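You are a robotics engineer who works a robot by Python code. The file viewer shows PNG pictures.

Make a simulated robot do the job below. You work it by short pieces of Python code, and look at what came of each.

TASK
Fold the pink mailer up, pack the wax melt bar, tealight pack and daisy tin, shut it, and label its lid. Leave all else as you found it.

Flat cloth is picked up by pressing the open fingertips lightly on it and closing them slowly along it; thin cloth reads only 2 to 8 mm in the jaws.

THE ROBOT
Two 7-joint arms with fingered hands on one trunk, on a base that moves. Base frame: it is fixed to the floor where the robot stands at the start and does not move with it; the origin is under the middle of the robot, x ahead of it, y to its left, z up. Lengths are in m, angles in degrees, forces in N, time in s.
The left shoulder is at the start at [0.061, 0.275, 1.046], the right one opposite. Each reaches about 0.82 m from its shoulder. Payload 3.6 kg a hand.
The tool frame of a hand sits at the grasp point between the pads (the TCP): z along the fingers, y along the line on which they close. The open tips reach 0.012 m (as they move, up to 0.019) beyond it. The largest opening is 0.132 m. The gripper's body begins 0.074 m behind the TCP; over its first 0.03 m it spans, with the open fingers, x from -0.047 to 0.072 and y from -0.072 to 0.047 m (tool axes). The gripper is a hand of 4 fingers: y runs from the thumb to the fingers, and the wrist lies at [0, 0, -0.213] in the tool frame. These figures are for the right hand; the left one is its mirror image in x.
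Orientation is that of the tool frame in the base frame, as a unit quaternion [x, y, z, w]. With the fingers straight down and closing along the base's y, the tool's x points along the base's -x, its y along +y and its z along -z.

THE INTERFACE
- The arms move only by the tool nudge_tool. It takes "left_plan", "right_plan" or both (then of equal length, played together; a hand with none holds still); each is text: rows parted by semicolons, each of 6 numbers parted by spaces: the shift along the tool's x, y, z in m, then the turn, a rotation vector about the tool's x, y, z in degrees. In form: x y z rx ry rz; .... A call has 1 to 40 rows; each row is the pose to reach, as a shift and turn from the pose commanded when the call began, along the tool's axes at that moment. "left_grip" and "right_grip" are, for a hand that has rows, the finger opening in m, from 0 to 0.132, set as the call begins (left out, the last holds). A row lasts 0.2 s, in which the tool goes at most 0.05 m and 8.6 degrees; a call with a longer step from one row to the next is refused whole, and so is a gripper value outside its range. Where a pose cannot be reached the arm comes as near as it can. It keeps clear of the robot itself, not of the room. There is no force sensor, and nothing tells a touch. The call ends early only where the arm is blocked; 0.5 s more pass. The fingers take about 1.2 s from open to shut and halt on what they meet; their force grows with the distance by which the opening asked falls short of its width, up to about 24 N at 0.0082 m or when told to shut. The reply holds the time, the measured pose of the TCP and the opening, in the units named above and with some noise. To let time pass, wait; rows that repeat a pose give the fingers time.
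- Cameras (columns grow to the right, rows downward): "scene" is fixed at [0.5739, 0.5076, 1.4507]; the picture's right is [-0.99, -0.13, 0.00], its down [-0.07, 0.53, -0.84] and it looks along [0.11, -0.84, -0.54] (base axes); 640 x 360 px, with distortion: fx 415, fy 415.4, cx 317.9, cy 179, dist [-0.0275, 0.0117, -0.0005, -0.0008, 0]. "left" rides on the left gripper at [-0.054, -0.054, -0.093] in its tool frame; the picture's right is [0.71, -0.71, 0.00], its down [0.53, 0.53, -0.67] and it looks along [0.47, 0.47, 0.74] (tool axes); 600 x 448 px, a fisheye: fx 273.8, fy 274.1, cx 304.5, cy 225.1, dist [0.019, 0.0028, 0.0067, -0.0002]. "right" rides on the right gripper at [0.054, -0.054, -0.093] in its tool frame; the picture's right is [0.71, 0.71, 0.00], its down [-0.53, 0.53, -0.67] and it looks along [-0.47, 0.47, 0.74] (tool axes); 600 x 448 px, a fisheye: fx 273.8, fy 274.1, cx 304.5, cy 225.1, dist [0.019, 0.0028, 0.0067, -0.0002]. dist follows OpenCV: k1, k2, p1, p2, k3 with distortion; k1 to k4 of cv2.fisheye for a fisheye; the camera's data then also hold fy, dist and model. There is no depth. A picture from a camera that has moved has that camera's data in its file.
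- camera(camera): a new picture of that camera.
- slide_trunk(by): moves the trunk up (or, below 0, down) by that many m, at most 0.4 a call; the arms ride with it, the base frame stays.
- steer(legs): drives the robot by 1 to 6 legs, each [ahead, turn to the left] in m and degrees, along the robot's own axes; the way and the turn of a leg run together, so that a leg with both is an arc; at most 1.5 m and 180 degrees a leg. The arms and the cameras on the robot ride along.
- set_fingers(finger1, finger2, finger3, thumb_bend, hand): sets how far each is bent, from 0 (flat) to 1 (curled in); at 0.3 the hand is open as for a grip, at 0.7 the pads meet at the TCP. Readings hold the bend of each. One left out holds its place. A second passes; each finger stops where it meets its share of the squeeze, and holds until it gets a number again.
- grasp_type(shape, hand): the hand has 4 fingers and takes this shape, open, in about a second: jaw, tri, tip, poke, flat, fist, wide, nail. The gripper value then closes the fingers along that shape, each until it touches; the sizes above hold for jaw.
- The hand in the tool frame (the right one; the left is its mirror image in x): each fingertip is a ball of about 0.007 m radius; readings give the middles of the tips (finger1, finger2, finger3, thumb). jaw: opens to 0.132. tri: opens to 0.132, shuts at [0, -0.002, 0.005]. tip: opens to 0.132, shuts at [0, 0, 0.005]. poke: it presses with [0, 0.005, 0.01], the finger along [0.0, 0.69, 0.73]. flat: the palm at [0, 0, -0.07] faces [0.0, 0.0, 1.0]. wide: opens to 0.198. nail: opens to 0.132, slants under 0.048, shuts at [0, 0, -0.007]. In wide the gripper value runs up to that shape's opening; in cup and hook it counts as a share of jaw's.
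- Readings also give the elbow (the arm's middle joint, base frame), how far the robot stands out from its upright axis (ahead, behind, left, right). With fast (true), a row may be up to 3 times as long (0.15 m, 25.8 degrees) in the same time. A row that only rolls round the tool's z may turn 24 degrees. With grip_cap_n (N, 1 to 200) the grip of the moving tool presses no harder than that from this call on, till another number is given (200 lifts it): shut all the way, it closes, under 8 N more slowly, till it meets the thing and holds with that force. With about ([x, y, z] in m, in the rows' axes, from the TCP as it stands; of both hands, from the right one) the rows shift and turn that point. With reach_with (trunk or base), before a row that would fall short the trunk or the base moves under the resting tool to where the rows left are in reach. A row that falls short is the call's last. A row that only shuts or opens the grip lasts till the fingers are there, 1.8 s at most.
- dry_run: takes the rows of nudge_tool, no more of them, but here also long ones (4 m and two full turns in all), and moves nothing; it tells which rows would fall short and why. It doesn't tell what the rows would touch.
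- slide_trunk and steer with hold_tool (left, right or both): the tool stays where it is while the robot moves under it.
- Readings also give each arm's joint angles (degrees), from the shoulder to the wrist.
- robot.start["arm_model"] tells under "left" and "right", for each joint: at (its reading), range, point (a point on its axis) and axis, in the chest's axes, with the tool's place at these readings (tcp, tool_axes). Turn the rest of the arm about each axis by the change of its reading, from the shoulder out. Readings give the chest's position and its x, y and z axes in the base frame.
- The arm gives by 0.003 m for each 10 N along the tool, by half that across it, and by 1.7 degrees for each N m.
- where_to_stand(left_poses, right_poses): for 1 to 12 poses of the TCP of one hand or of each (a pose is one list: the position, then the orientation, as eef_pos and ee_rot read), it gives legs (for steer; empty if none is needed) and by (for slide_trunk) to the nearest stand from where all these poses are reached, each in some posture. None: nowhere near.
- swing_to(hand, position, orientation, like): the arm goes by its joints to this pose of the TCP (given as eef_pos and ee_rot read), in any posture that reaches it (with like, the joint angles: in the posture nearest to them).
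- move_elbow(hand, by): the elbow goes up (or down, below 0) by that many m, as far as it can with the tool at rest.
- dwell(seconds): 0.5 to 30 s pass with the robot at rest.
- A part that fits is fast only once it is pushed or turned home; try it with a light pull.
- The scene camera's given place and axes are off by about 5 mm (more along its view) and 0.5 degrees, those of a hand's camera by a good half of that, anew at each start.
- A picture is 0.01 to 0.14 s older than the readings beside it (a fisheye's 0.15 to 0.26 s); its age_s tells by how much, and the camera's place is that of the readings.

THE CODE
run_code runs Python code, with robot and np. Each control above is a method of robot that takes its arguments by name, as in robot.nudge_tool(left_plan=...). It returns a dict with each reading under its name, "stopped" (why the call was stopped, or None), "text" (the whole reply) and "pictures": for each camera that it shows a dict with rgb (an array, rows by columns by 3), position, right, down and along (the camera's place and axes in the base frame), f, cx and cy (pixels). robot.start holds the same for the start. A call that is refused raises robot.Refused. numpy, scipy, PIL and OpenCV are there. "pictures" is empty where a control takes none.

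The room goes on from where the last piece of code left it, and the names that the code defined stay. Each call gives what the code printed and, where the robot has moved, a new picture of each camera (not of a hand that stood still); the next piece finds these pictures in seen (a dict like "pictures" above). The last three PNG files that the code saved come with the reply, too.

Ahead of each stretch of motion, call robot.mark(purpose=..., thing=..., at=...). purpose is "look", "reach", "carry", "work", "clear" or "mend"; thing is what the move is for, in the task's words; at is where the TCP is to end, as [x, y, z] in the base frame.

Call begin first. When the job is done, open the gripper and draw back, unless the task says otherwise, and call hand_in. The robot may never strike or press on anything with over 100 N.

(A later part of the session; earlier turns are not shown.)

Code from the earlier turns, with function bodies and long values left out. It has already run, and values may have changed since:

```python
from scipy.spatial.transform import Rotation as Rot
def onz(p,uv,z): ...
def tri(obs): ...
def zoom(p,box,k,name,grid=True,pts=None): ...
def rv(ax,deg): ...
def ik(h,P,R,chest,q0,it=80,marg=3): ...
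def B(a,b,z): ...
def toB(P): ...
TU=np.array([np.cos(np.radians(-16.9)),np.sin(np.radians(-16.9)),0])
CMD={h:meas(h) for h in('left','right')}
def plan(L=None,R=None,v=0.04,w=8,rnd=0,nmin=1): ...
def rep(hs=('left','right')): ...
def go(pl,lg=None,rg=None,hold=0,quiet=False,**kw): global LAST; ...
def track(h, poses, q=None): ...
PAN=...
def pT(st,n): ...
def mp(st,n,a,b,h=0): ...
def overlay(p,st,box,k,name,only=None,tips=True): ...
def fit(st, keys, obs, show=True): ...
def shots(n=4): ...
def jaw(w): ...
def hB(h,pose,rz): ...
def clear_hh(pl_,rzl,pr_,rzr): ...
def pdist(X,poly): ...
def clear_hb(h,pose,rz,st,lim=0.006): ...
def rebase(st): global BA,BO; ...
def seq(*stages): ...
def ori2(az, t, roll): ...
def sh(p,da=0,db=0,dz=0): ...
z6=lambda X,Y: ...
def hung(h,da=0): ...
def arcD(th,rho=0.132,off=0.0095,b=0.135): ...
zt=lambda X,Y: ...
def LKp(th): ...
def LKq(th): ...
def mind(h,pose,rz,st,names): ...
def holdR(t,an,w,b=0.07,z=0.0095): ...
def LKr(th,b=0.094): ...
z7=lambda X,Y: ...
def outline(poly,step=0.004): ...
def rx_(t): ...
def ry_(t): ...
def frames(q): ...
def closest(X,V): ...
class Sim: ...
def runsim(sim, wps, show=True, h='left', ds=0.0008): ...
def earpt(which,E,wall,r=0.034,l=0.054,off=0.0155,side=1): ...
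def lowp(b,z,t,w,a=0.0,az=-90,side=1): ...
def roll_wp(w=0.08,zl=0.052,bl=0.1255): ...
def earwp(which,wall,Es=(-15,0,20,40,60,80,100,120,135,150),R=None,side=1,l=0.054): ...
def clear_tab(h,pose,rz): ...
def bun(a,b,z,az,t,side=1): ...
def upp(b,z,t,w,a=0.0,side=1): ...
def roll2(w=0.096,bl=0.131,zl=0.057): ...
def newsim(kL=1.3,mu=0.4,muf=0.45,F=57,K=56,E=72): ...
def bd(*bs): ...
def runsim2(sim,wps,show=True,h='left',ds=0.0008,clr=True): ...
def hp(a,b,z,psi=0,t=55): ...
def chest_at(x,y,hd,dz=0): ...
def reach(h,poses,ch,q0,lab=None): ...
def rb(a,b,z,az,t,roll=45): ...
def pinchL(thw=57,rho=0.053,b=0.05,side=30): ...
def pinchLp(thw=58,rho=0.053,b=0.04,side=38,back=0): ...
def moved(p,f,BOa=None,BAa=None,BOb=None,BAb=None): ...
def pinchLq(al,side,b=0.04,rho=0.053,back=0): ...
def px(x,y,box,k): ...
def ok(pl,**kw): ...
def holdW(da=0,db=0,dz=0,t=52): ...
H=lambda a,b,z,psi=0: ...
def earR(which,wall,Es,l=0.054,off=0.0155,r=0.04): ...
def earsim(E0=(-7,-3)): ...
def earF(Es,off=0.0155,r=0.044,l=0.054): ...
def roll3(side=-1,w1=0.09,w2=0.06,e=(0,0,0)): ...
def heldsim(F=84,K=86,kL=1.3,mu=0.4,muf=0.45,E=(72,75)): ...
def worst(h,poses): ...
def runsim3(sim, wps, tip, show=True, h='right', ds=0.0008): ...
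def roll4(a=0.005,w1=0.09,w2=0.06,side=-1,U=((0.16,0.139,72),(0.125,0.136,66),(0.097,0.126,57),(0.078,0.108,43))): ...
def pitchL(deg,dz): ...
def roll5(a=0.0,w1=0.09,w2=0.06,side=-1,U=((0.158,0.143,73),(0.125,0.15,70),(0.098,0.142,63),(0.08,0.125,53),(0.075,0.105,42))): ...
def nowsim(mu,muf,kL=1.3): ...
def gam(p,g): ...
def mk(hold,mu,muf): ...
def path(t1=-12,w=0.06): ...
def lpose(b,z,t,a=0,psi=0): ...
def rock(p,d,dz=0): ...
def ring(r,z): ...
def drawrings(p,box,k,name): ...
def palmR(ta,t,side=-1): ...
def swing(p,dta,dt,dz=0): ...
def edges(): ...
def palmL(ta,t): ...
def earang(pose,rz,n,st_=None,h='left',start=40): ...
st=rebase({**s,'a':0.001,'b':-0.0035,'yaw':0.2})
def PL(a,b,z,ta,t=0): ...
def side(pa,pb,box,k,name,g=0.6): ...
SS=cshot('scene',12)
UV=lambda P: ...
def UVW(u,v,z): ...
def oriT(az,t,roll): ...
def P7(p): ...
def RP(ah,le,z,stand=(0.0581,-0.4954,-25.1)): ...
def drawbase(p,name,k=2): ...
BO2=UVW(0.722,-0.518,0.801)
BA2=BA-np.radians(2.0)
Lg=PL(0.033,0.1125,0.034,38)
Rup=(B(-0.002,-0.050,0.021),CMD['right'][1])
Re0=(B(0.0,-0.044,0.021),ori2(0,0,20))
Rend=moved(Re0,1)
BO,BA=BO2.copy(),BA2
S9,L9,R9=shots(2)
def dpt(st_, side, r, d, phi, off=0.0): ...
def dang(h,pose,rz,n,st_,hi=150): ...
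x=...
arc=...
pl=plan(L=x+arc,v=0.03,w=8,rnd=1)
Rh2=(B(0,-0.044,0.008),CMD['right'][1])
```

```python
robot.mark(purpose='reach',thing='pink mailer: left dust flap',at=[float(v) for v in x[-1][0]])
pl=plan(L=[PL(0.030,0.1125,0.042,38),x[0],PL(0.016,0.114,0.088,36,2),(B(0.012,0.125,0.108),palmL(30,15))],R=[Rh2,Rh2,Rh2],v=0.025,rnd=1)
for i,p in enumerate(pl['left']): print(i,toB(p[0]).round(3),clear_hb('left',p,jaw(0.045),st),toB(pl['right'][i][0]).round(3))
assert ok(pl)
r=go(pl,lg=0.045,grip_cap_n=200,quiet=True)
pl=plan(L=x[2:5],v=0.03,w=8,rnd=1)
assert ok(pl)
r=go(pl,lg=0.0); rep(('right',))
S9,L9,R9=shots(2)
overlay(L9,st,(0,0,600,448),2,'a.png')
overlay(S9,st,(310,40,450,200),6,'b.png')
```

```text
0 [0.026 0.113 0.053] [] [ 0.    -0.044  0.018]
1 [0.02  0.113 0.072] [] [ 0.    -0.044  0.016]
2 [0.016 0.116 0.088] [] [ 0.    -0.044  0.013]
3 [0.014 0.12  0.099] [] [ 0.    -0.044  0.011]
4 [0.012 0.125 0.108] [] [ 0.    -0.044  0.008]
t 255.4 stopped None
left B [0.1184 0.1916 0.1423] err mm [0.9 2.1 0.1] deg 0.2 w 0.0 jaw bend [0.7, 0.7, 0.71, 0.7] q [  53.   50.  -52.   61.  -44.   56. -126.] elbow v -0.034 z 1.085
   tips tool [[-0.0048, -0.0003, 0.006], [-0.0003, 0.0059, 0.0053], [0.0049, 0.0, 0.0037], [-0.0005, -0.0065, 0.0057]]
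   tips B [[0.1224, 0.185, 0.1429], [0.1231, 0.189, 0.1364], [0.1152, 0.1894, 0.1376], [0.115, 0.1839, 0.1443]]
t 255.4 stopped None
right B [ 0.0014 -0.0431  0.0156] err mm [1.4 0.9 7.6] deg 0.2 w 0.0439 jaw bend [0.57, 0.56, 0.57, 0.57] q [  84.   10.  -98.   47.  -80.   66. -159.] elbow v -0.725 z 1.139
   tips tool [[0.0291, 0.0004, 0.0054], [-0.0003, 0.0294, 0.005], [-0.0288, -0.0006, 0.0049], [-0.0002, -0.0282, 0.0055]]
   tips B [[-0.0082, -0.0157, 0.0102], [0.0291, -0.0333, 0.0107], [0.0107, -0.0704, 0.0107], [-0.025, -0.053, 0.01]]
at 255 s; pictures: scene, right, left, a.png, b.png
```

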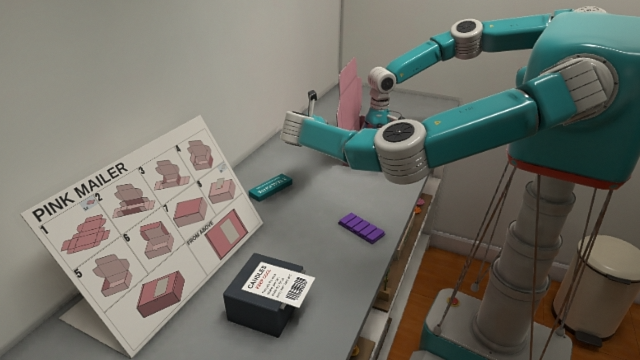

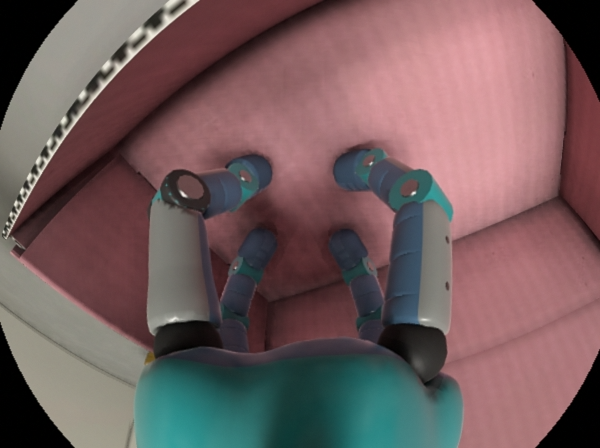

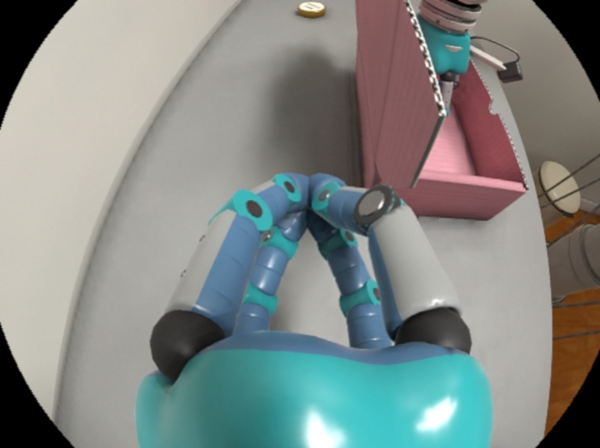

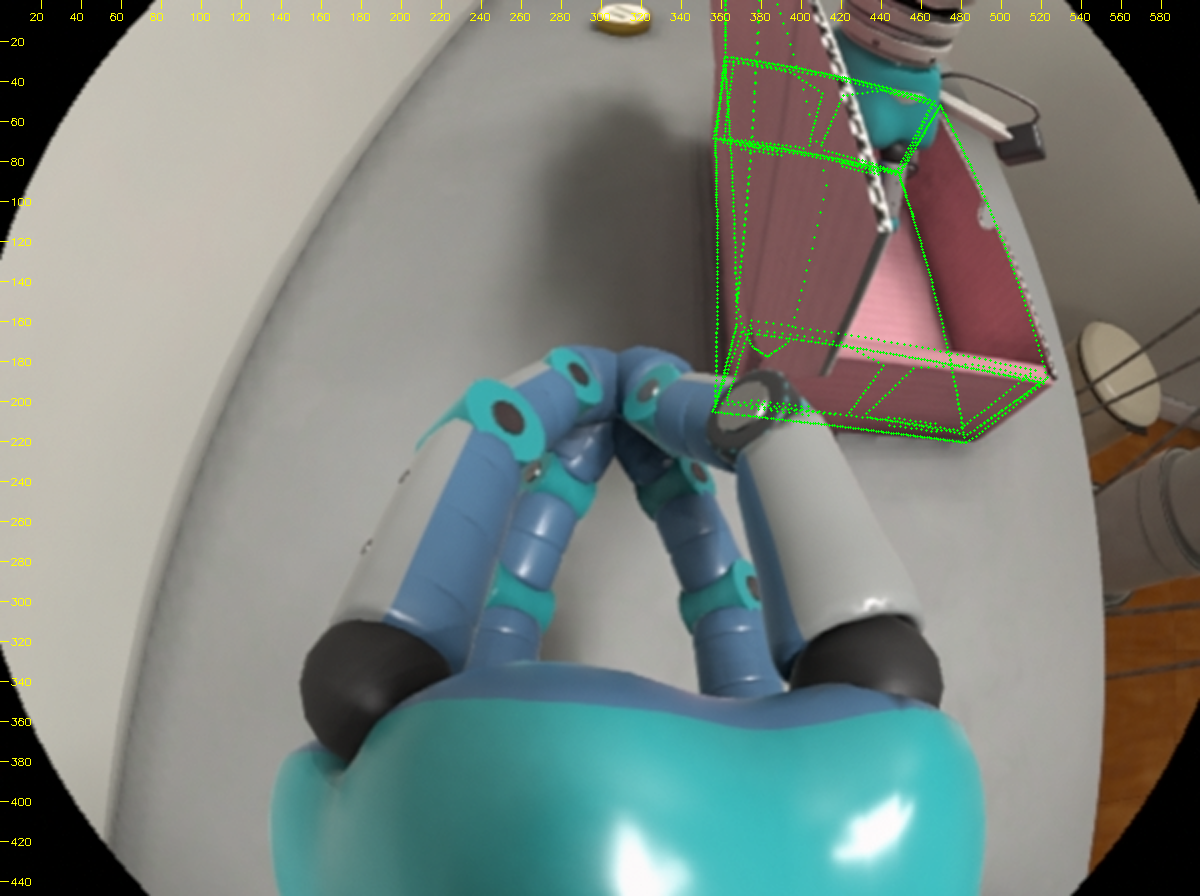

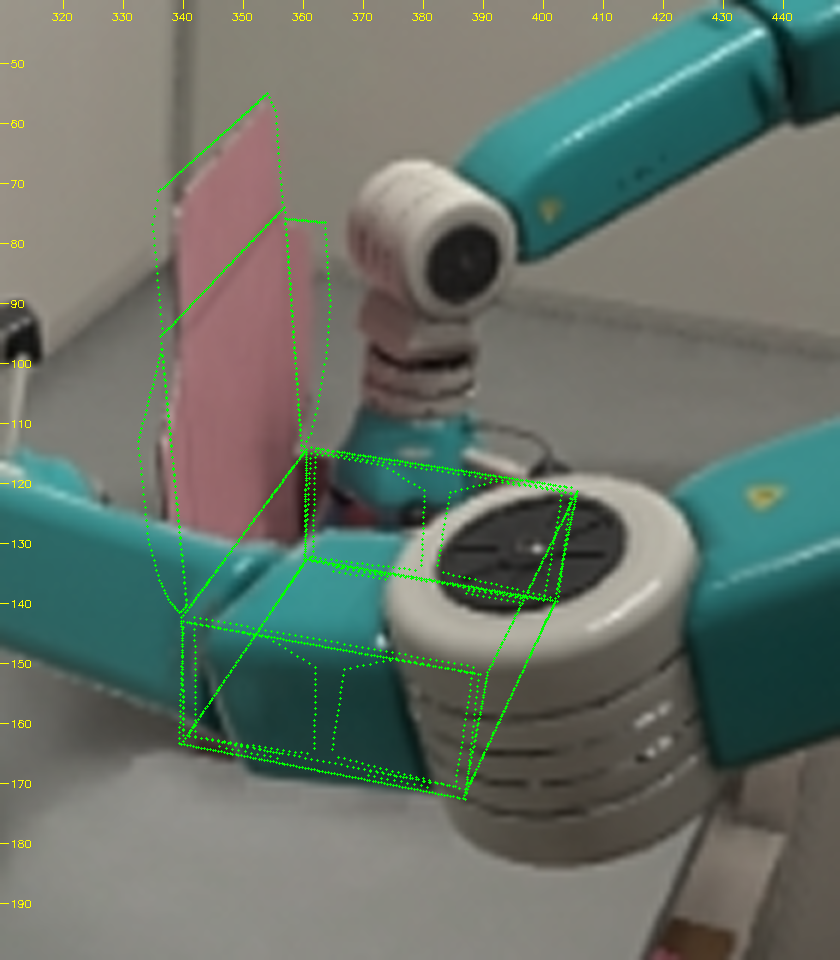

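```python
obs=[(L9,'F',-0.1453,0.1128,(527,187)),(L9,'base',-0.075,0.117,(488,220)),(L9,'DL',0.2613,0.167,(443,116)),(L9,'DL',0.212,0.167,(413,186)),
(S9,'T',0.355,0.094,(339,72.5)),(S9,'T',0.355,-0.094,(354.3,56)),(R9,'base',0.0735,0.1095,(561,196)),(R9,'base',0.0735,-0.1095,(272,300)),(R9,'base',-0.0735,-0.1095,(121,153)),
(R9,'K',(0.1453,0.1),(0.1453,-0.1),(500,322)),(S9,'DL',(0.212,0.167),(0.2613,0.167),(336.5,115))]
s=fit(st,['a','b','yaw','K','lid','DL','F'],obs)
overlay(L9,s,(0,0,600,448),2,'a.png')
overlay(R9,s,(0,0,600,448),2,'b.png')
X,res=tri([(L9,(443,116)),(S9,(336.5,113))]); print(toB(X),res, mp(s,'DL',0.2613,0.167))
```

```text
{'a': -0.0012, 'b': 0.0013, 'yaw': 3.4, 'K': 106.0, 'lid': -24.4, 'DL': -11.3, 'F': 86.9} res [0.8 0.5 4.5 2.9 4.8 4.  3.2 4.7 4.3 4.6 0.7]
[0.07269748 0.17270216 0.19041813] [0.0035163990490694142, 0.0035163990490693535] [0.07256025 0.17184056 0.18330165]
at 255 s; pictures: a.png, b.png
```

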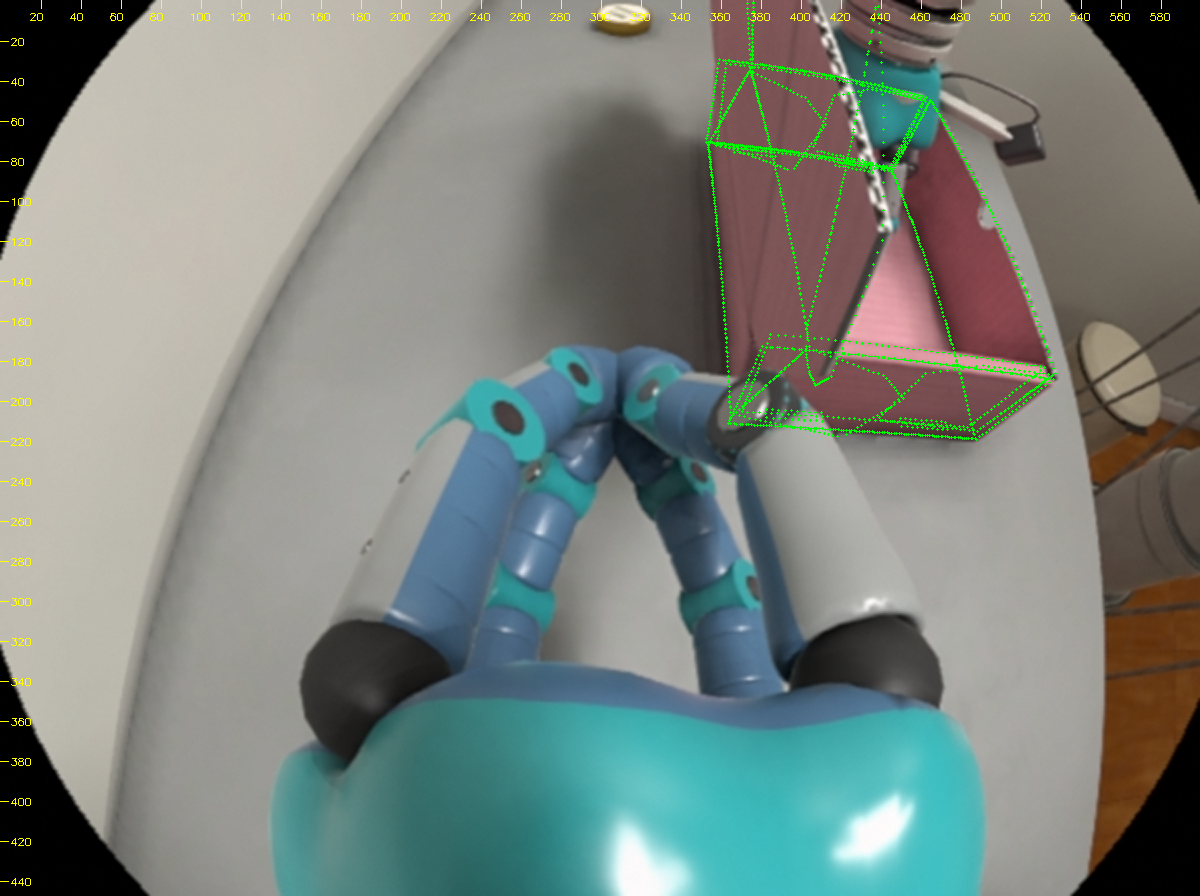

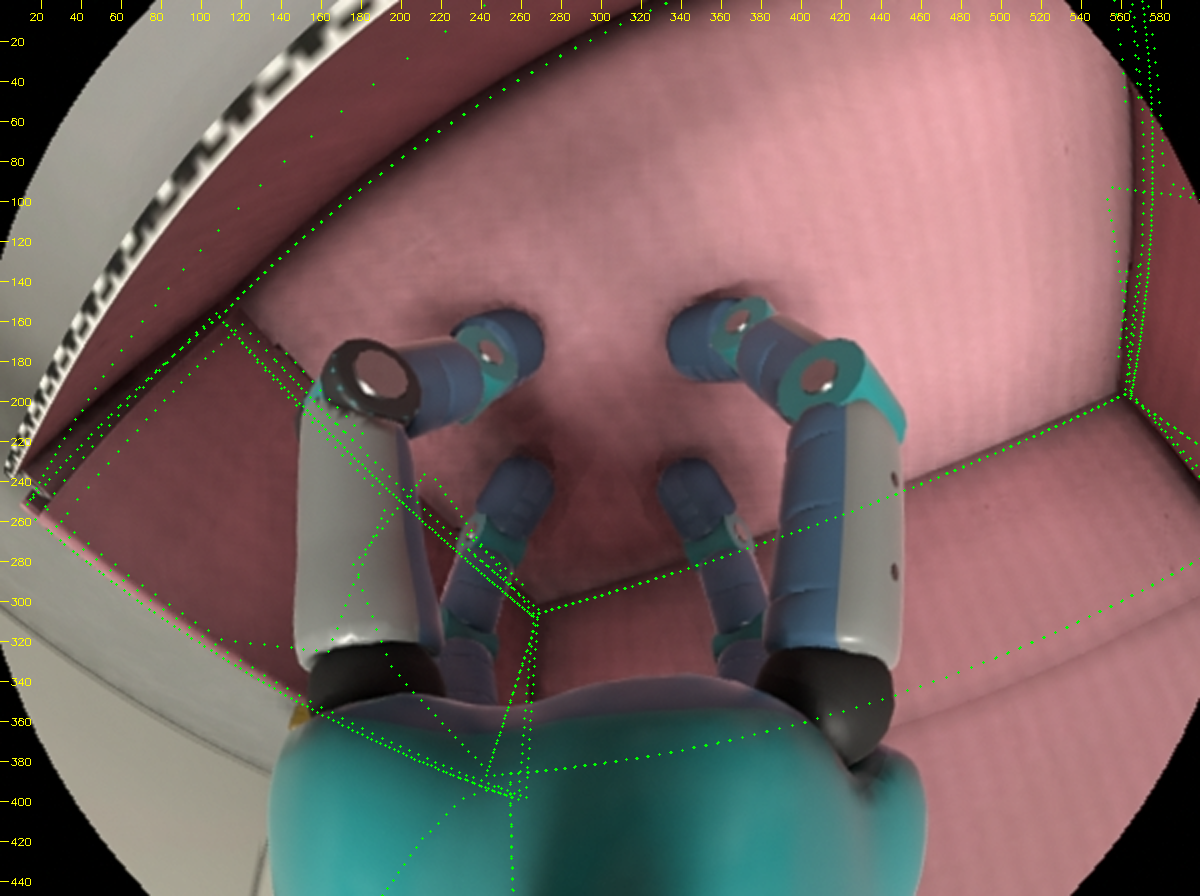

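```python
obs[9]=(R9,'K',(0.1453,0.1),(0.1453,-0.1),(500,342))
obs+= [(L9,'K',(0.1453,0.1),(0.1453,-0.1),(377,140)),(L9,'base',(0.075,0.1),(0.075,-0.1),(358,150))]
s=fit(st,['a','b','yaw','K','lid','DL','F'],obs)
overlay(L9,s,(300,0,600,260),4,'a.png')
overlay(S9,s,(310,40,450,200),6,'b.png')
```

```text
{'a': -0.0008, 'b': 0.0029, 'yaw': 3.5, 'K': 90.2, 'lid': -6.6, 'DL': 1.3, 'F': 87.5} res [0.4 0.7 1.3 1.3 1.  0.7 1.5 5.2 2.4 3.  1.4 1.5 2.2]
at 255 s; pictures: a.png, b.png
```

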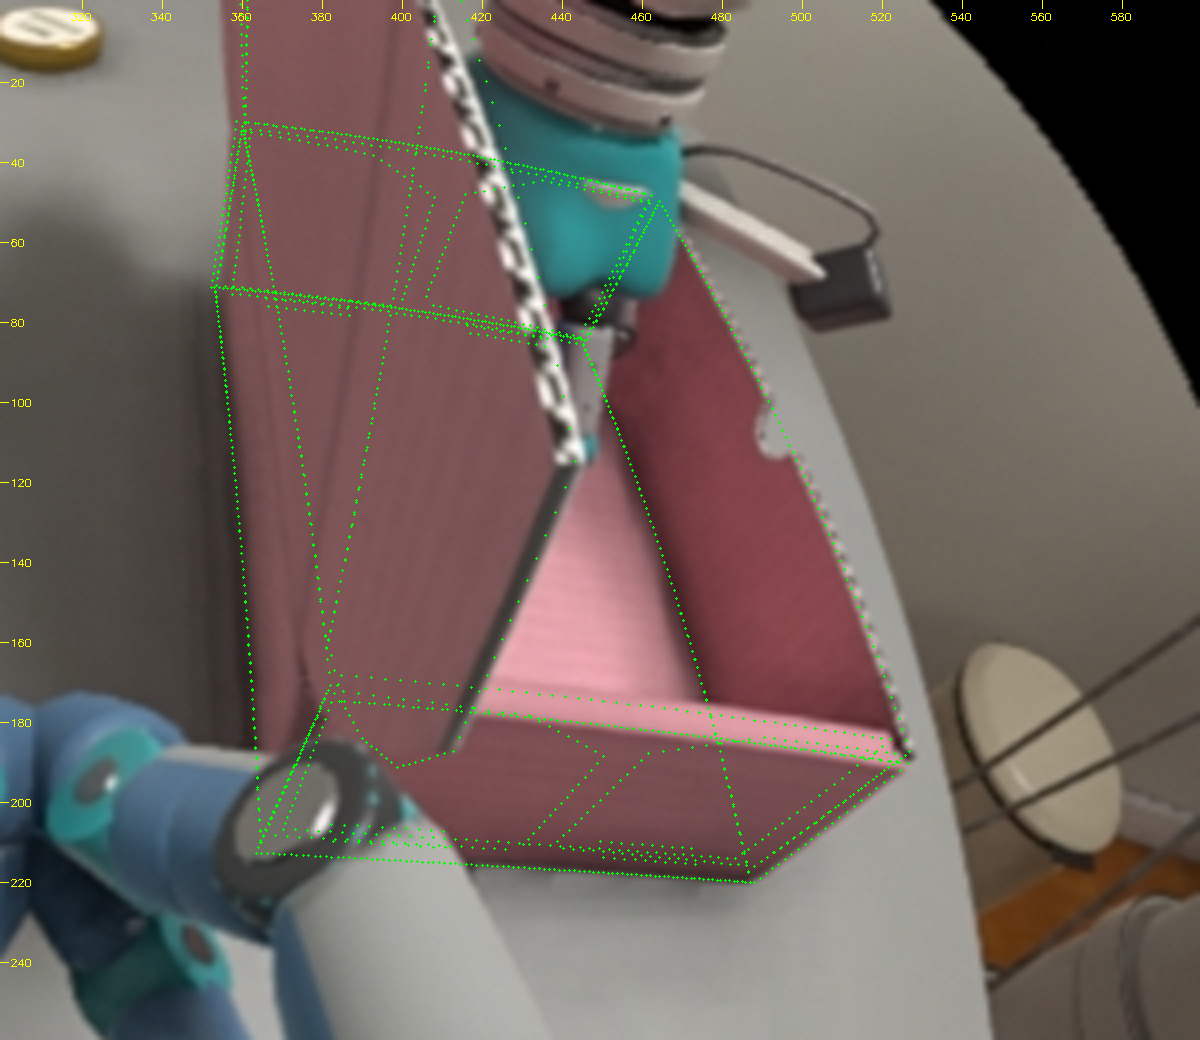

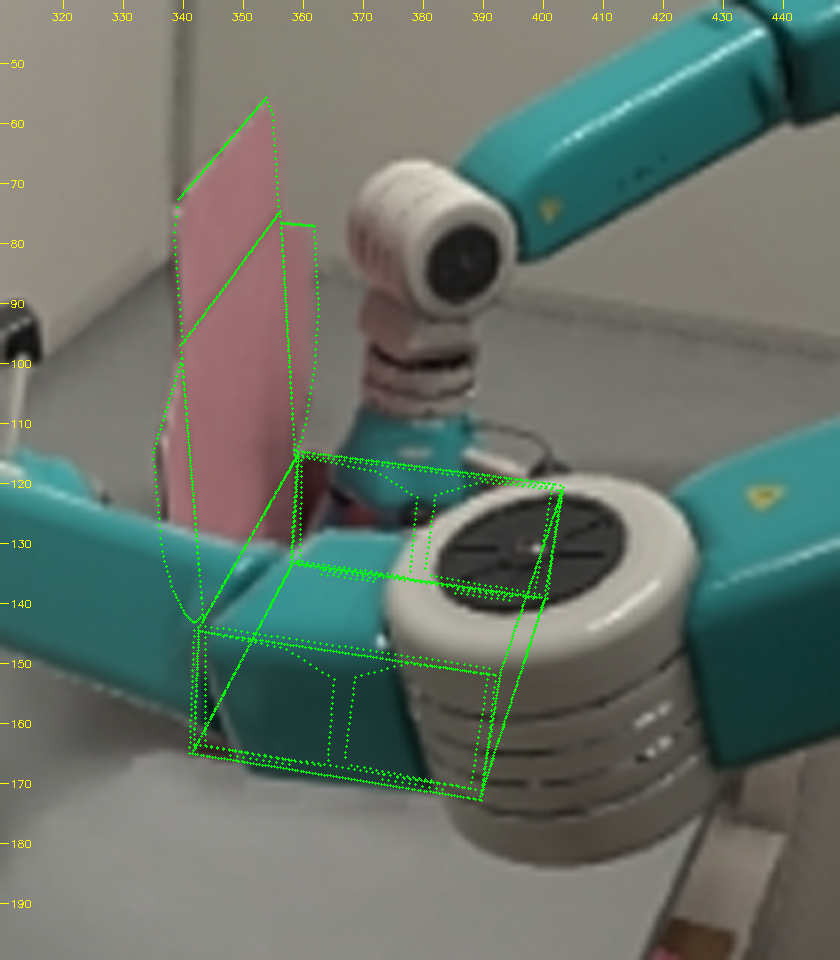

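```python
Ltin=L9
X,res=tri([(L9,(311,8.5)),(SS,(353.6,104.9))]); print('tin',X,UV(X),res, UV(onz(L9,[(311,8.5)],0.819)))
st=rebase({**s,'yaw':3.2,'K':88.5,'lid':-5.3,'DL':5})
arc=[bun(*dpt(st,1,0.068,0.046,ph,o),az,64) for ph,o,az in((5,0.026,-86),(25,0.017,-85),(45,0.014,-83),(65,0.013,-81),(80,0.012,-79),(93,0.012,-78))]
pl=plan(L=arc,v=0.014,w=8,rnd=1)
for i,p in enumerate(pl['left']): print(i,toB(p[0]).round(3),dang('left',p,jaw(0),'DL',st))
assert ok(pl)
robot.mark(purpose='work',thing='pink mailer: crease the left dust flap',at=[float(v) for v in arc[-1][0]])
r=go(pl)
S9,L9,R9=shots(2)
overlay(L9,{**st,'DL':92},(0,0,600,448),2,'a.png')
overlay(S9,{**st,'DL':92},(310,40,450,200),6,'b.png')
```

```text
tin [ 0.62068146 -1.06006939  0.81154599] [[ 0.902  -0.8339  0.8115]] [0.0034051630311332294, 0.0034051630311336396] [[ 0.898  -0.8079  0.819 ]]
0 [0.119 0.17  0.141] (-9, 'thm')
1 [0.109 0.162 0.141] (6, 'thm')
2 [0.098 0.158 0.141] (18, 'thm')
3 [0.085 0.156 0.143] (29, 'thm')
4 [0.072 0.154 0.144] (40, 'thm')
5 [0.06  0.149 0.146] (52, 'thm')
6 [0.05  0.141 0.147] (66, 'thd')
7 [0.042 0.13  0.148] (80, 'thd')
8 [0.037 0.118 0.148] (95, 'thd')
t 257.6 stopped None
left B [0.0392 0.1195 0.1486] err mm [2.3 1.5 0.3] deg 0.5 w 0.0 jaw bend [0.7, 0.7, 0.71, 0.7] q [ 54.  61. -67.  99. -60.  19. -95.] elbow v 0.011 z 1.115
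   tips tool [[-0.0046, -0.0001, 0.0067], [-0.0003, 0.0059, 0.0053], [0.0049, 0.0, 0.0037], [-0.0001, -0.0052, 0.0064]]
   tips B [[0.0439, 0.1128, 0.1487], [0.0441, 0.1174, 0.1427], [0.0362, 0.117, 0.1439], [0.0372, 0.1115, 0.1492]]
at 258 s; pictures: scene, left, a.png, b.png
```

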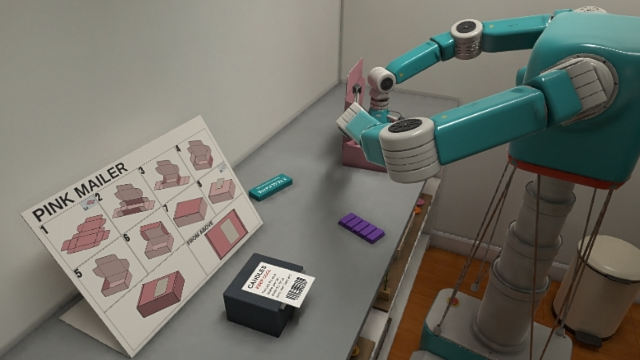

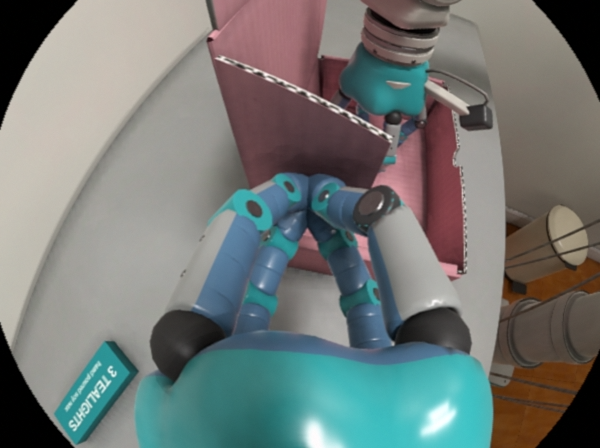

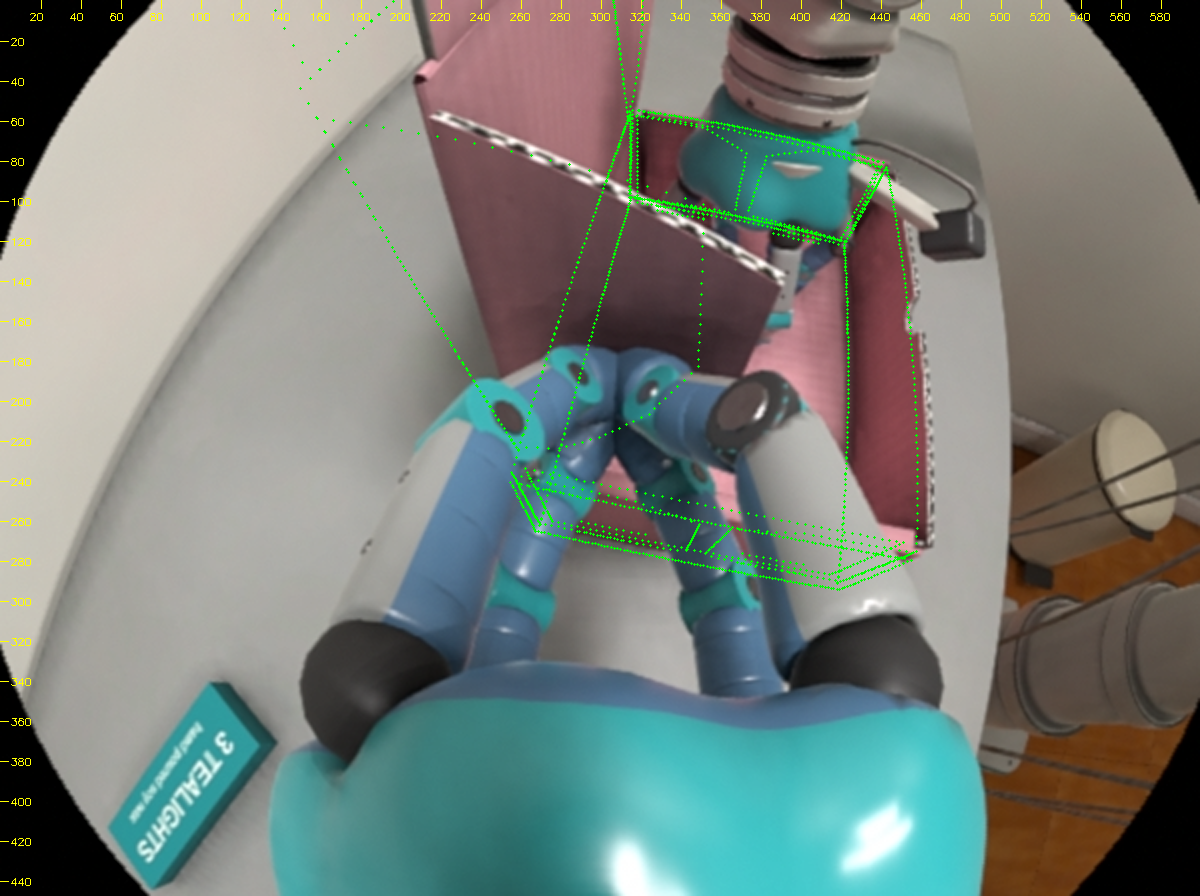

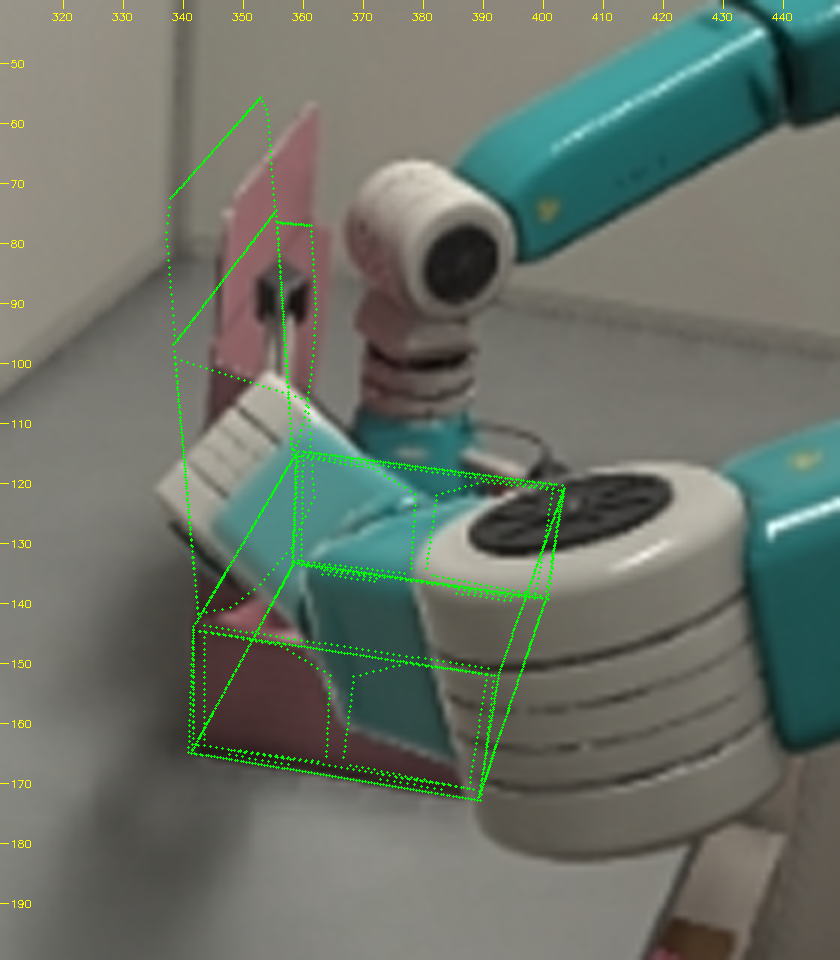

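```python
Ltea=L9
s=fit({**st,'DL':88},['K','lid','DL'],[(L9,'DL',0.283,0.104,(217,57)),(L9,'DL',0.2613,0.167,(391,138)),(S9,'T',0.355,-0.094,(362,57))])
WAX=UVW(0.6265,-0.122,0.801); waxaz=-22.8
pre=(WAX+[0,0,0.085],oriT(0,0,waxaz+45))
wp=[sh(CMD['left'],0.014,0.002,0),sh(CMD['left'],0.014,0.045,0.005),(UVW(0.68,-0.23,0.935),oriT(-75,32,42)),pre]
pl=plan(L=wp,v=0.035,w=8,rnd=1)
for i,p in enumerate(pl['left']): print(i,toB(p[0]).round(3),clear_hb('left',p,jaw(0.0 if i<3 else 0.1),{**st,'DL':55}))
assert ok(pl)
robot.mark(purpose='reach',thing='wax melt bar',at=[float(v) for v in WAX+[0,0,0.013]])
r=go({'left':pl['left'][:3]},quiet=True)
r=go({'left':pl['left'][3:]},lg=0.10)
S9,L9,R9=shots(3)
zoom(L9,(150,60,450,330),4,'a.png')
overlay(S9,{**st,'DL':52},(310,40,450,200),6,'b.png')
```

```text
{'K': 81.5, 'lid': 14.6, 'DL': 93.4} res [2.2 1.2 3.4]
0 [0.047 0.141 0.15 ] ['DL-f1d -3', 'DL-f2d 1', 'DL-f3d -6', 'DL-thd -7']
1 [0.046 0.167 0.151] []
2 [0.036 0.193 0.149] []
3 [0.024 0.217 0.145] []
4 [0.012 0.241 0.141] []
5 [0.    0.266 0.137] []
6 [-0.011  0.289  0.132] []
7 [-0.02   0.312  0.123] []
8 [-0.028  0.334  0.114] []
9 [-0.036  0.357  0.104] []
10 [-0.044  0.379  0.095] []
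11 [-0.052  0.401  0.085] []
t 261.1 stopped None
left B [-0.0529  0.4008  0.0836] err mm [-0.5 -0.1 -1.4] deg 0.5 w 0.0974 jaw bend [0.4, 0.4, 0.4, 0.41] q [  64.   85.  -82.  117.  -95.   66. -104.] elbow v 0.077 z 1.215
   tips tool [[-0.0566, -0.0007, 0.0043], [0.0003, 0.0567, 0.005], [0.0563, 0.0001, 0.0055], [-0.0002, -0.0567, 0.0054]]
   tips B [[-0.0379, 0.3462, 0.0796], [0.0015, 0.4168, 0.0783], [-0.0684, 0.4549, 0.0778], [-0.1073, 0.3849, 0.0785]]
at 261 s; pictures: scene, left, a.png, b.png
```

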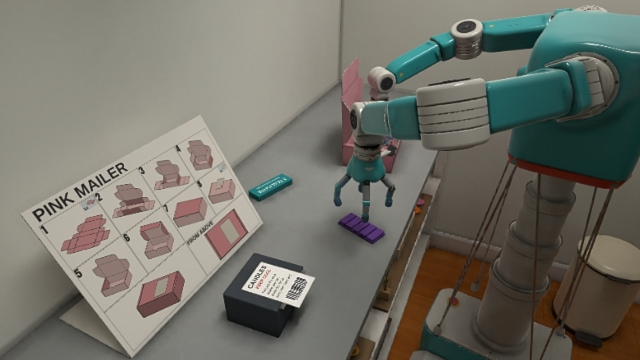

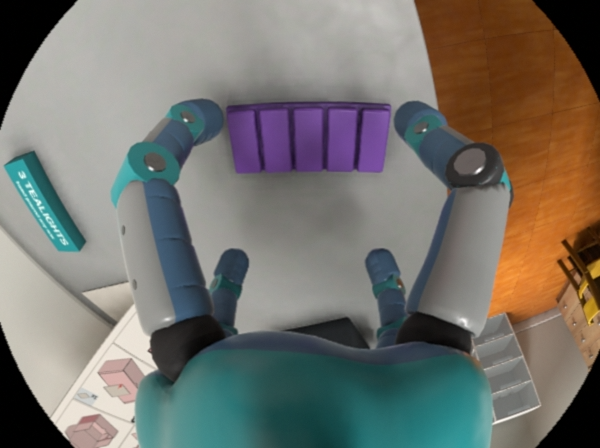

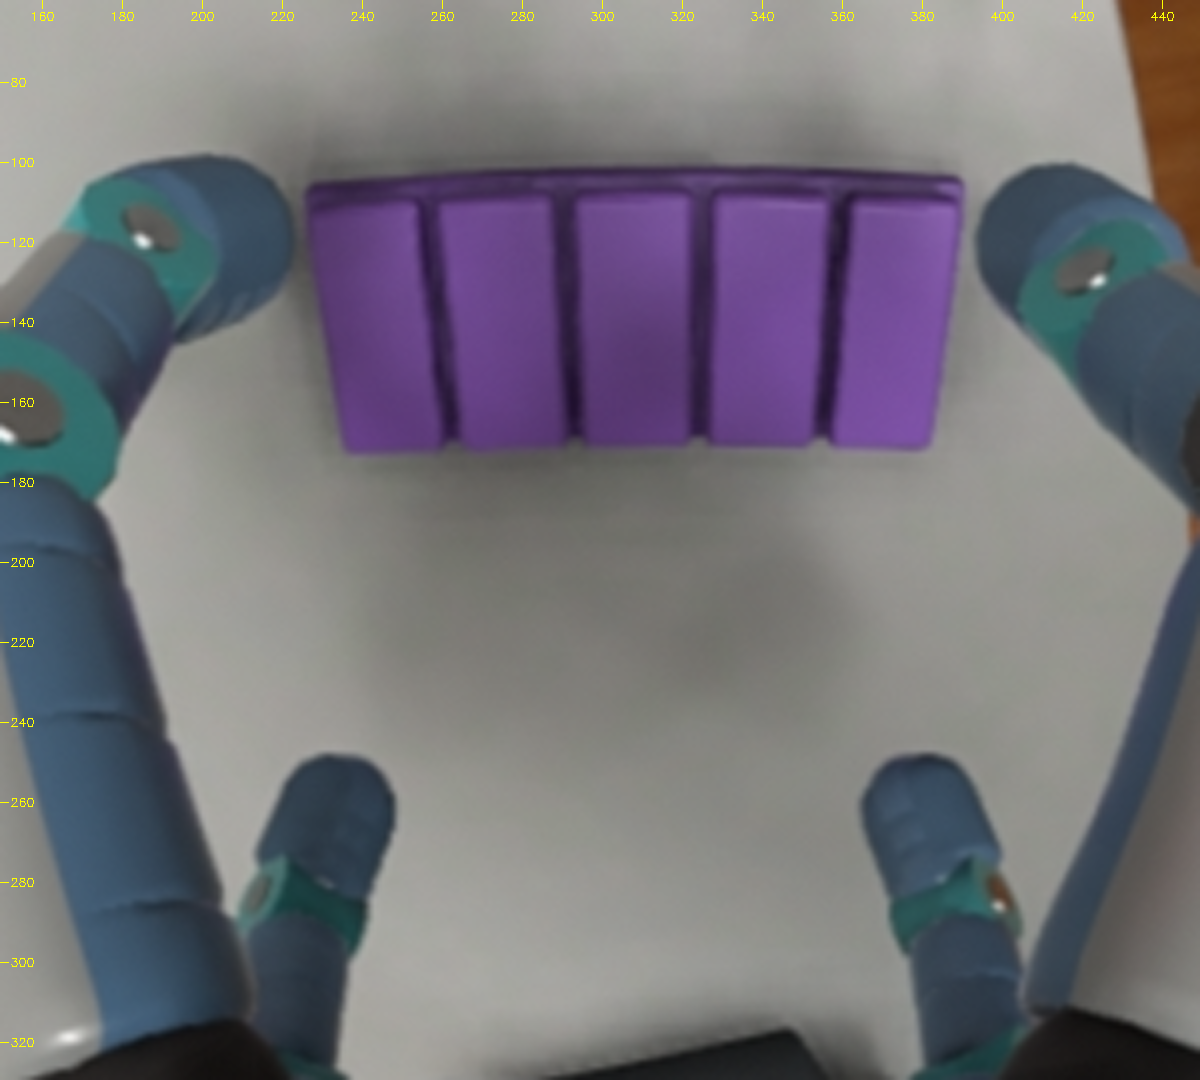

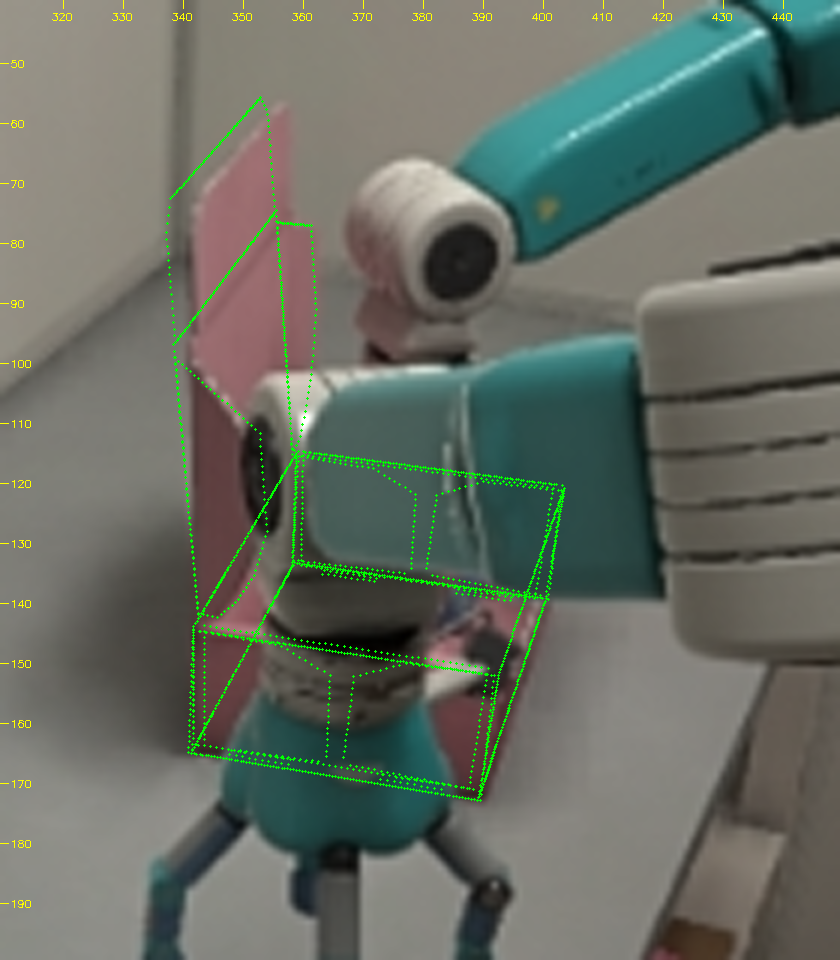

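```python
Lwax=L9
Wc=[]
for a_,b_ in (((227,112),(351,212)),((389,109.5),(384,231.5)),((382,171.5),(371,240.5)),((236,172.5),(339,220))):
    X,res=tri([(L9,a_),(SS,b_)]); Wc.append(X); print(UV(X),np.round(res,4))
for z in(0.811,0.815):
    C=onz(L9,[(227,112),(389,109.5),(382,171.5),(236,172.5)],z); U=UV(C)
    print(z,U.mean(0),np.linalg.norm(C[0]-C[1]),np.linalg.norm(C[1]-C[2]),np.degrees(np.arctan2(*((U[0]+U[3]-U[1]-U[2])[[1,0]]))))
print('foot',UV(onz(L9,[(227,105.5),(390,103.5)],0.801)))
zoom(L9,(0,140,100,260),8,'a.png'); zoom(Ltea,(40,330,150,448),8,'b.png')
```

```text
[[ 0.6654 -0.1615  0.8148]] [0.0019 0.0019]
[[ 0.5688 -0.1236  0.8133]] [0.0001 0.0001]
[[ 0.5861 -0.08    0.8131]] [0.0013 0.0013]
[[ 0.6825 -0.1197  0.8139]] [0.0012 0.0012]
0.811 [ 0.6251   -0.120275  0.811   ] 0.1036802514232232 0.046782134271216906 -21.908152742004745
0.815 [ 0.62445 -0.1219   0.815  ] 0.10122346010370956 0.04567359200006933 -21.895132051908455
foot [[ 0.6664 -0.1633  0.801 ]
 [ 0.5649 -0.1227  0.801 ]]
at 261 s; pictures: a.png, b.png
```

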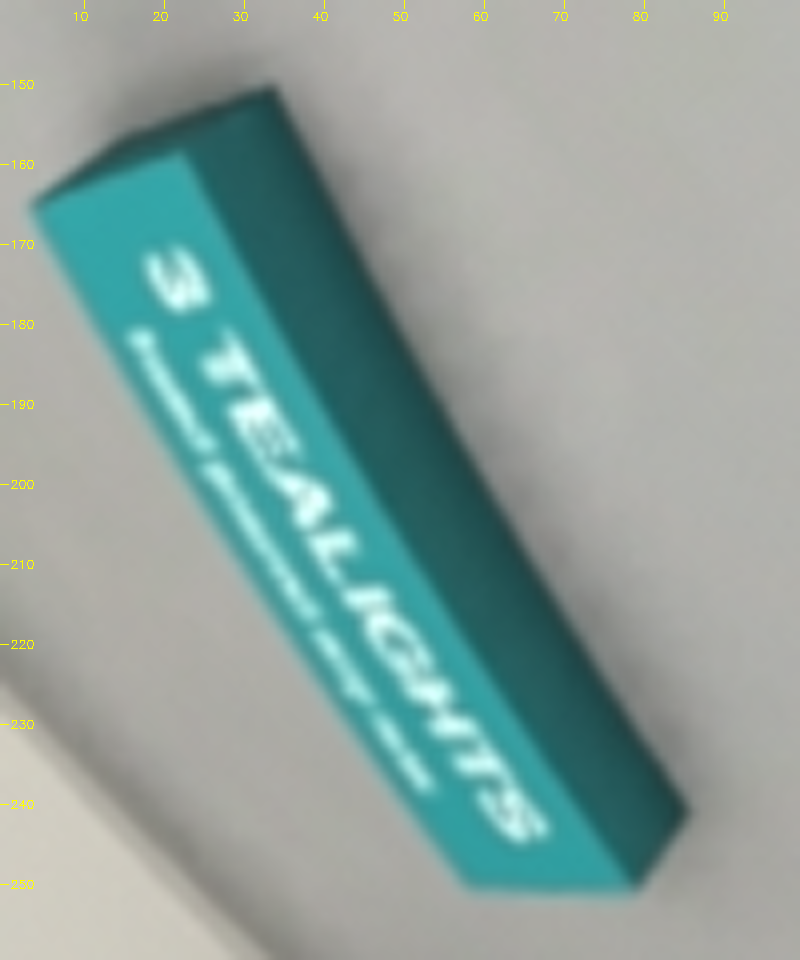

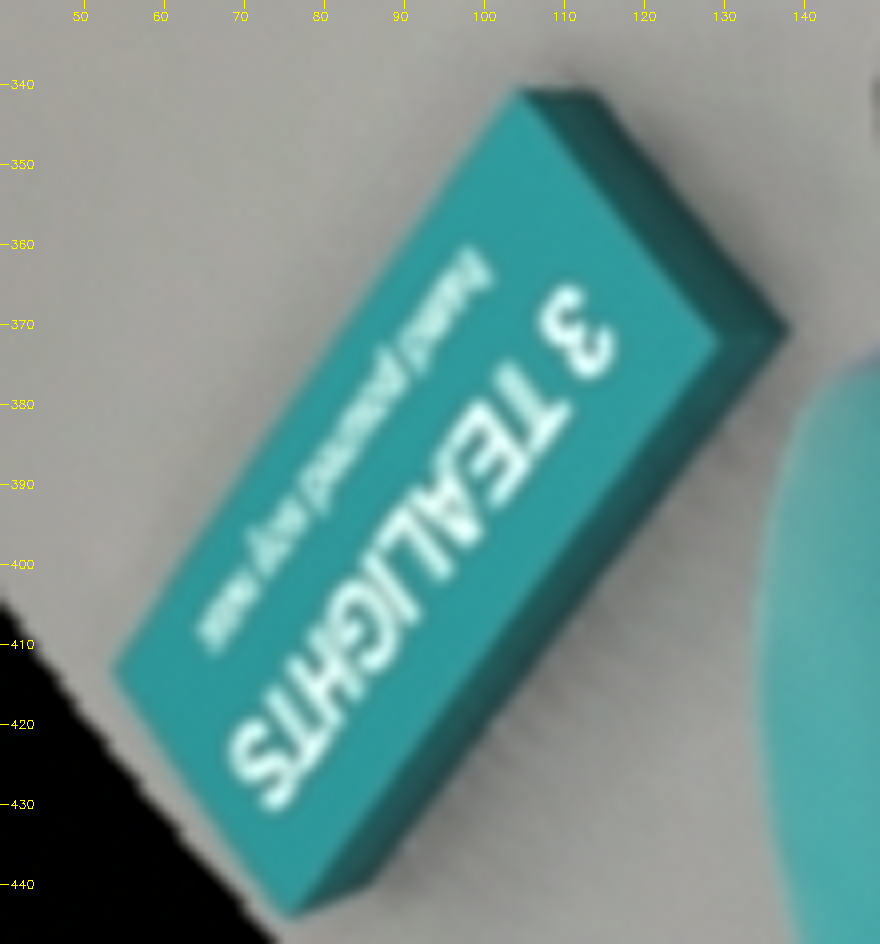

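```python
Tc=[]
for a_,b_,c_ in (((3.5,165),(104,340.7),(281.7,172.7)),((22.3,158.3),(129.5,372),(291.7,179)),((79,250.7),(75.7,444),(258.3,196.3)),((58,250.3),(53.3,413),(248.3,190.3))):
    X,res=tri([(L9,a_),(Ltea,b_),(SS,c_)]); Tc.append(X); print(UV(X),np.round(res,4))
Tc=np.array(Tc); TEAc=Tc.mean(0); d=UV((Tc[2]+Tc[3]-Tc[0]-Tc[1])/2)[0]; teaaz=np.degrees(np.arctan2(d[1],d[0])); print(UV(TEAc),teaaz,np.linalg.norm(d),np.linalg.norm(Tc[0]-Tc[1]))
TAZ=np.degrees(np.arctan2(TU[1],TU[0]))
def chest_at(u,v,th,z): return (UVW(u,v,z)+0.005*np.array([np.cos(np.radians(th+TAZ)),np.sin(np.radians(th+TAZ)),0]),rv([0,0,1],th+TAZ))
qL=np.array([80,20,-90,40,-85,70,-80.]); qR=np.array([80,10,-95,40,-80,66,-60.])
for (u,th) in ((0.265,0),(0.25,0),(0.2,-20),(0.2,20),(0.22,-12),(0.22,12)):
  for z in (1.186,1.11,1.05):
    ch=chest_at(u,-0.457,th,z); o=[]
    for t in (0,4,8):
        q,e,er,pts=ik('left',UVW(0.914,-0.187,0.816),oriT(0,t,25.5),ch,qL); o.append((round(e*1000),round(er,1),int(q[3])))
    for t in (0,4,8):
        q,e,er,pts=ik('right',UVW(0.899,-0.822,0.816),oriT(-8,t,-45),ch,qR); o.append((round(e*1000),round(er,1),int(q[3])))
    p=bun(0.118,0.17,0.14,-75,64,-1); q,e,er,pts=ik('right',p[0],p[1],ch,[53,50,-52,61,-44,56,-126.]); o.append((round(e*1000),round(er,1),int(q[3])))
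    print(u,th,z,[tuple(float(v) for v in x_) for x_ in o])
```

```text
[[ 0.9153 -0.2535  0.8146]] [0.0036 0.0007 0.004 ]
[[ 0.8751 -0.239   0.8131]] [0.0023 0.0012 0.0028]
[[ 0.915  -0.1217  0.8152]] [0.0024 0.0019 0.0035]
[[ 0.956  -0.1361  0.8151]] [0.0022 0.001  0.0027]
[[ 0.9154 -0.1876  0.8145]] 71.03914854150683 0.12403555941745092 0.042700938013751855
0.265 0 1.186 [(27.0, 0.5, 5.0), (15.0, 0.2, 20.0), (0.0, 0.0, 17.0), (19.0, 0.4, 5.0), (4.0, 0.2, 6.0), (0.0, 0.0, 31.0), (0.0, 0.0, 54.0)]
0.265 0 1.11 [(11.0, 0.3, 20.0), (0.0, 0.0, 24.0), (0.0, 0.0, 39.0), (1.0, 0.2, 11.0), (0.0, 0.0, 34.0), (0.0, 0.0, 45.0), (0.0, 0.0, 62.0)]
0.265 0 1.05 [(3.0, 0.3, 8.0), (0.0, 0.0, 33.0), (0.0, 0.0, 44.0), (0.0, 0.0, 25.0), (0.0, 0.0, 40.0), (0.0, 0.0, 50.0), (0.0, 0.0, 65.0)]
0.25 0 1.186 [(41.0, 1.5, 23.0), (28.0, 0.4, 5.0), (16.0, 0.2, 20.0), (34.0, 1.0, 21.0), (20.0, 0.3, 5.0), (5.0, 0.1, 5.0), (0.0, 0.0, 47.0)]
0.25 0 1.11 [(24.0, 0.6, 5.0), (12.0, 0.3, 20.0), (0.0, 0.0, 23.0), (16.0, 0.4, 5.0), (1.0, 0.2, 11.0), (0.0, 0.0, 34.0), (0.0, 0.0, 56.0)]
0.25 0 1.05 [(18.0, 1.4, 24.0), (3.0, 0.3, 8.0), (0.0, 0.0, 33.0), (10.0, 0.3, 6.0), (0.0, 0.0, 25.0), (0.0, 0.0, 40.0), (0.0, 0.0, 59.0)]
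0.2 -20 1.186 [(0.0, 0.1, 11.0), (0.0, 0.0, 35.0), (0.0, 0.0, 45.0), (141.0, 10.3, 10.0), (127.0, 10.2, 10.0), (113.0, 10.5, 10.0), (100.0, 3.1, 5.0)]
0.2 -20 1.11 [(0.0, 0.0, 37.0), (0.0, 0.0, 47.0), (0.0, 0.0, 55.0), (155.0, 4.2, 20.0), (144.0, 3.4, 20.0), (134.0, 2.7, 20.0), (87.0, 2.8, 5.0)]
0.2 -20 1.05 [(0.0, 0.0, 43.0), (0.0, 0.0, 52.0), (0.0, 0.0, 59.0), (146.0, 4.4, 20.0), (135.0, 3.6, 20.0), (124.0, 2.9, 20.0), (81.0, 2.7, 5.0)]
0.2 20 1.186 [(160.0, 8.1, 10.0), (151.0, 7.0, 10.0), (142.0, 6.0, 9.0), (0.0, 0.0, 21.0), (0.0, 0.0, 37.0), (0.0, 0.0, 47.0), (0.0, 0.0, 62.0)]
0.2 20 1.11 [(144.0, 8.3, 10.0), (134.0, 7.2, 9.0), (124.0, 6.2, 10.0), (0.0, 0.0, 40.0), (0.0, 0.0, 49.0), (0.0, 0.0, 57.0), (0.0, 0.0, 69.0)]
0.2 20 1.05 [(135.0, 8.8, 10.0), (119.0, 9.0, 10.0), (101.0, 9.9, 10.0), (0.0, 0.0, 45.0), (0.0, 0.0, 53.0), (0.0, 0.0, 60.0), (0.0, 0.0, 72.0)]
0.22 -12 1.186 [(17.0, 0.3, 20.0), (1.0, 0.1, 11.0), (0.0, 0.0, 34.0), (117.0, 2.7, 20.0), (106.0, 2.1, 20.0), (95.0, 1.7, 20.0), (49.0, 1.4, 5.0)]
0.22 -12 1.11 [(0.0, 0.0, 18.0), (0.0, 0.0, 37.0), (0.0, 0.0, 47.0), (99.0, 2.7, 20.0), (87.0, 2.1, 20.0), (75.0, 1.8, 21.0), (35.0, 1.1, 5.0)]
0.22 -12 1.05 [(0.0, 0.0, 30.0), (0.0, 0.0, 42.0), (0.0, 0.0, 51.0), (90.0, 3.1, 21.0), (77.0, 3.0, 23.0), (55.0, 3.6, 10.0), (29.0, 0.9, 5.0)]
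0.22 12 1.186 [(96.0, 8.9, 10.0), (115.0, 1.6, 5.0), (106.0, 1.3, 20.0), (10.0, 0.2, 5.0), (0.0, 0.0, 25.0), (0.0, 0.0, 39.0), (0.0, 0.0, 58.0)]
0.22 12 1.11 [(108.0, 2.5, 20.0), (97.0, 1.8, 20.0), (85.0, 1.3, 20.0), (0.0, 0.0, 28.0), (0.0, 0.0, 42.0), (0.0, 0.0, 51.0), (0.0, 0.0, 65.0)]
0.22 12 1.05 [(99.0, 2.8, 20.0), (88.0, 2.1, 20.0), (76.0, 1.5, 20.0), (0.0, 0.0, 35.0), (0.0, 0.0, 46.0), (0.0, 0.0, 54.0), (0.0, 0.0, 68.0)]
at 261 s; pictures: none, as the robot has not moved
```

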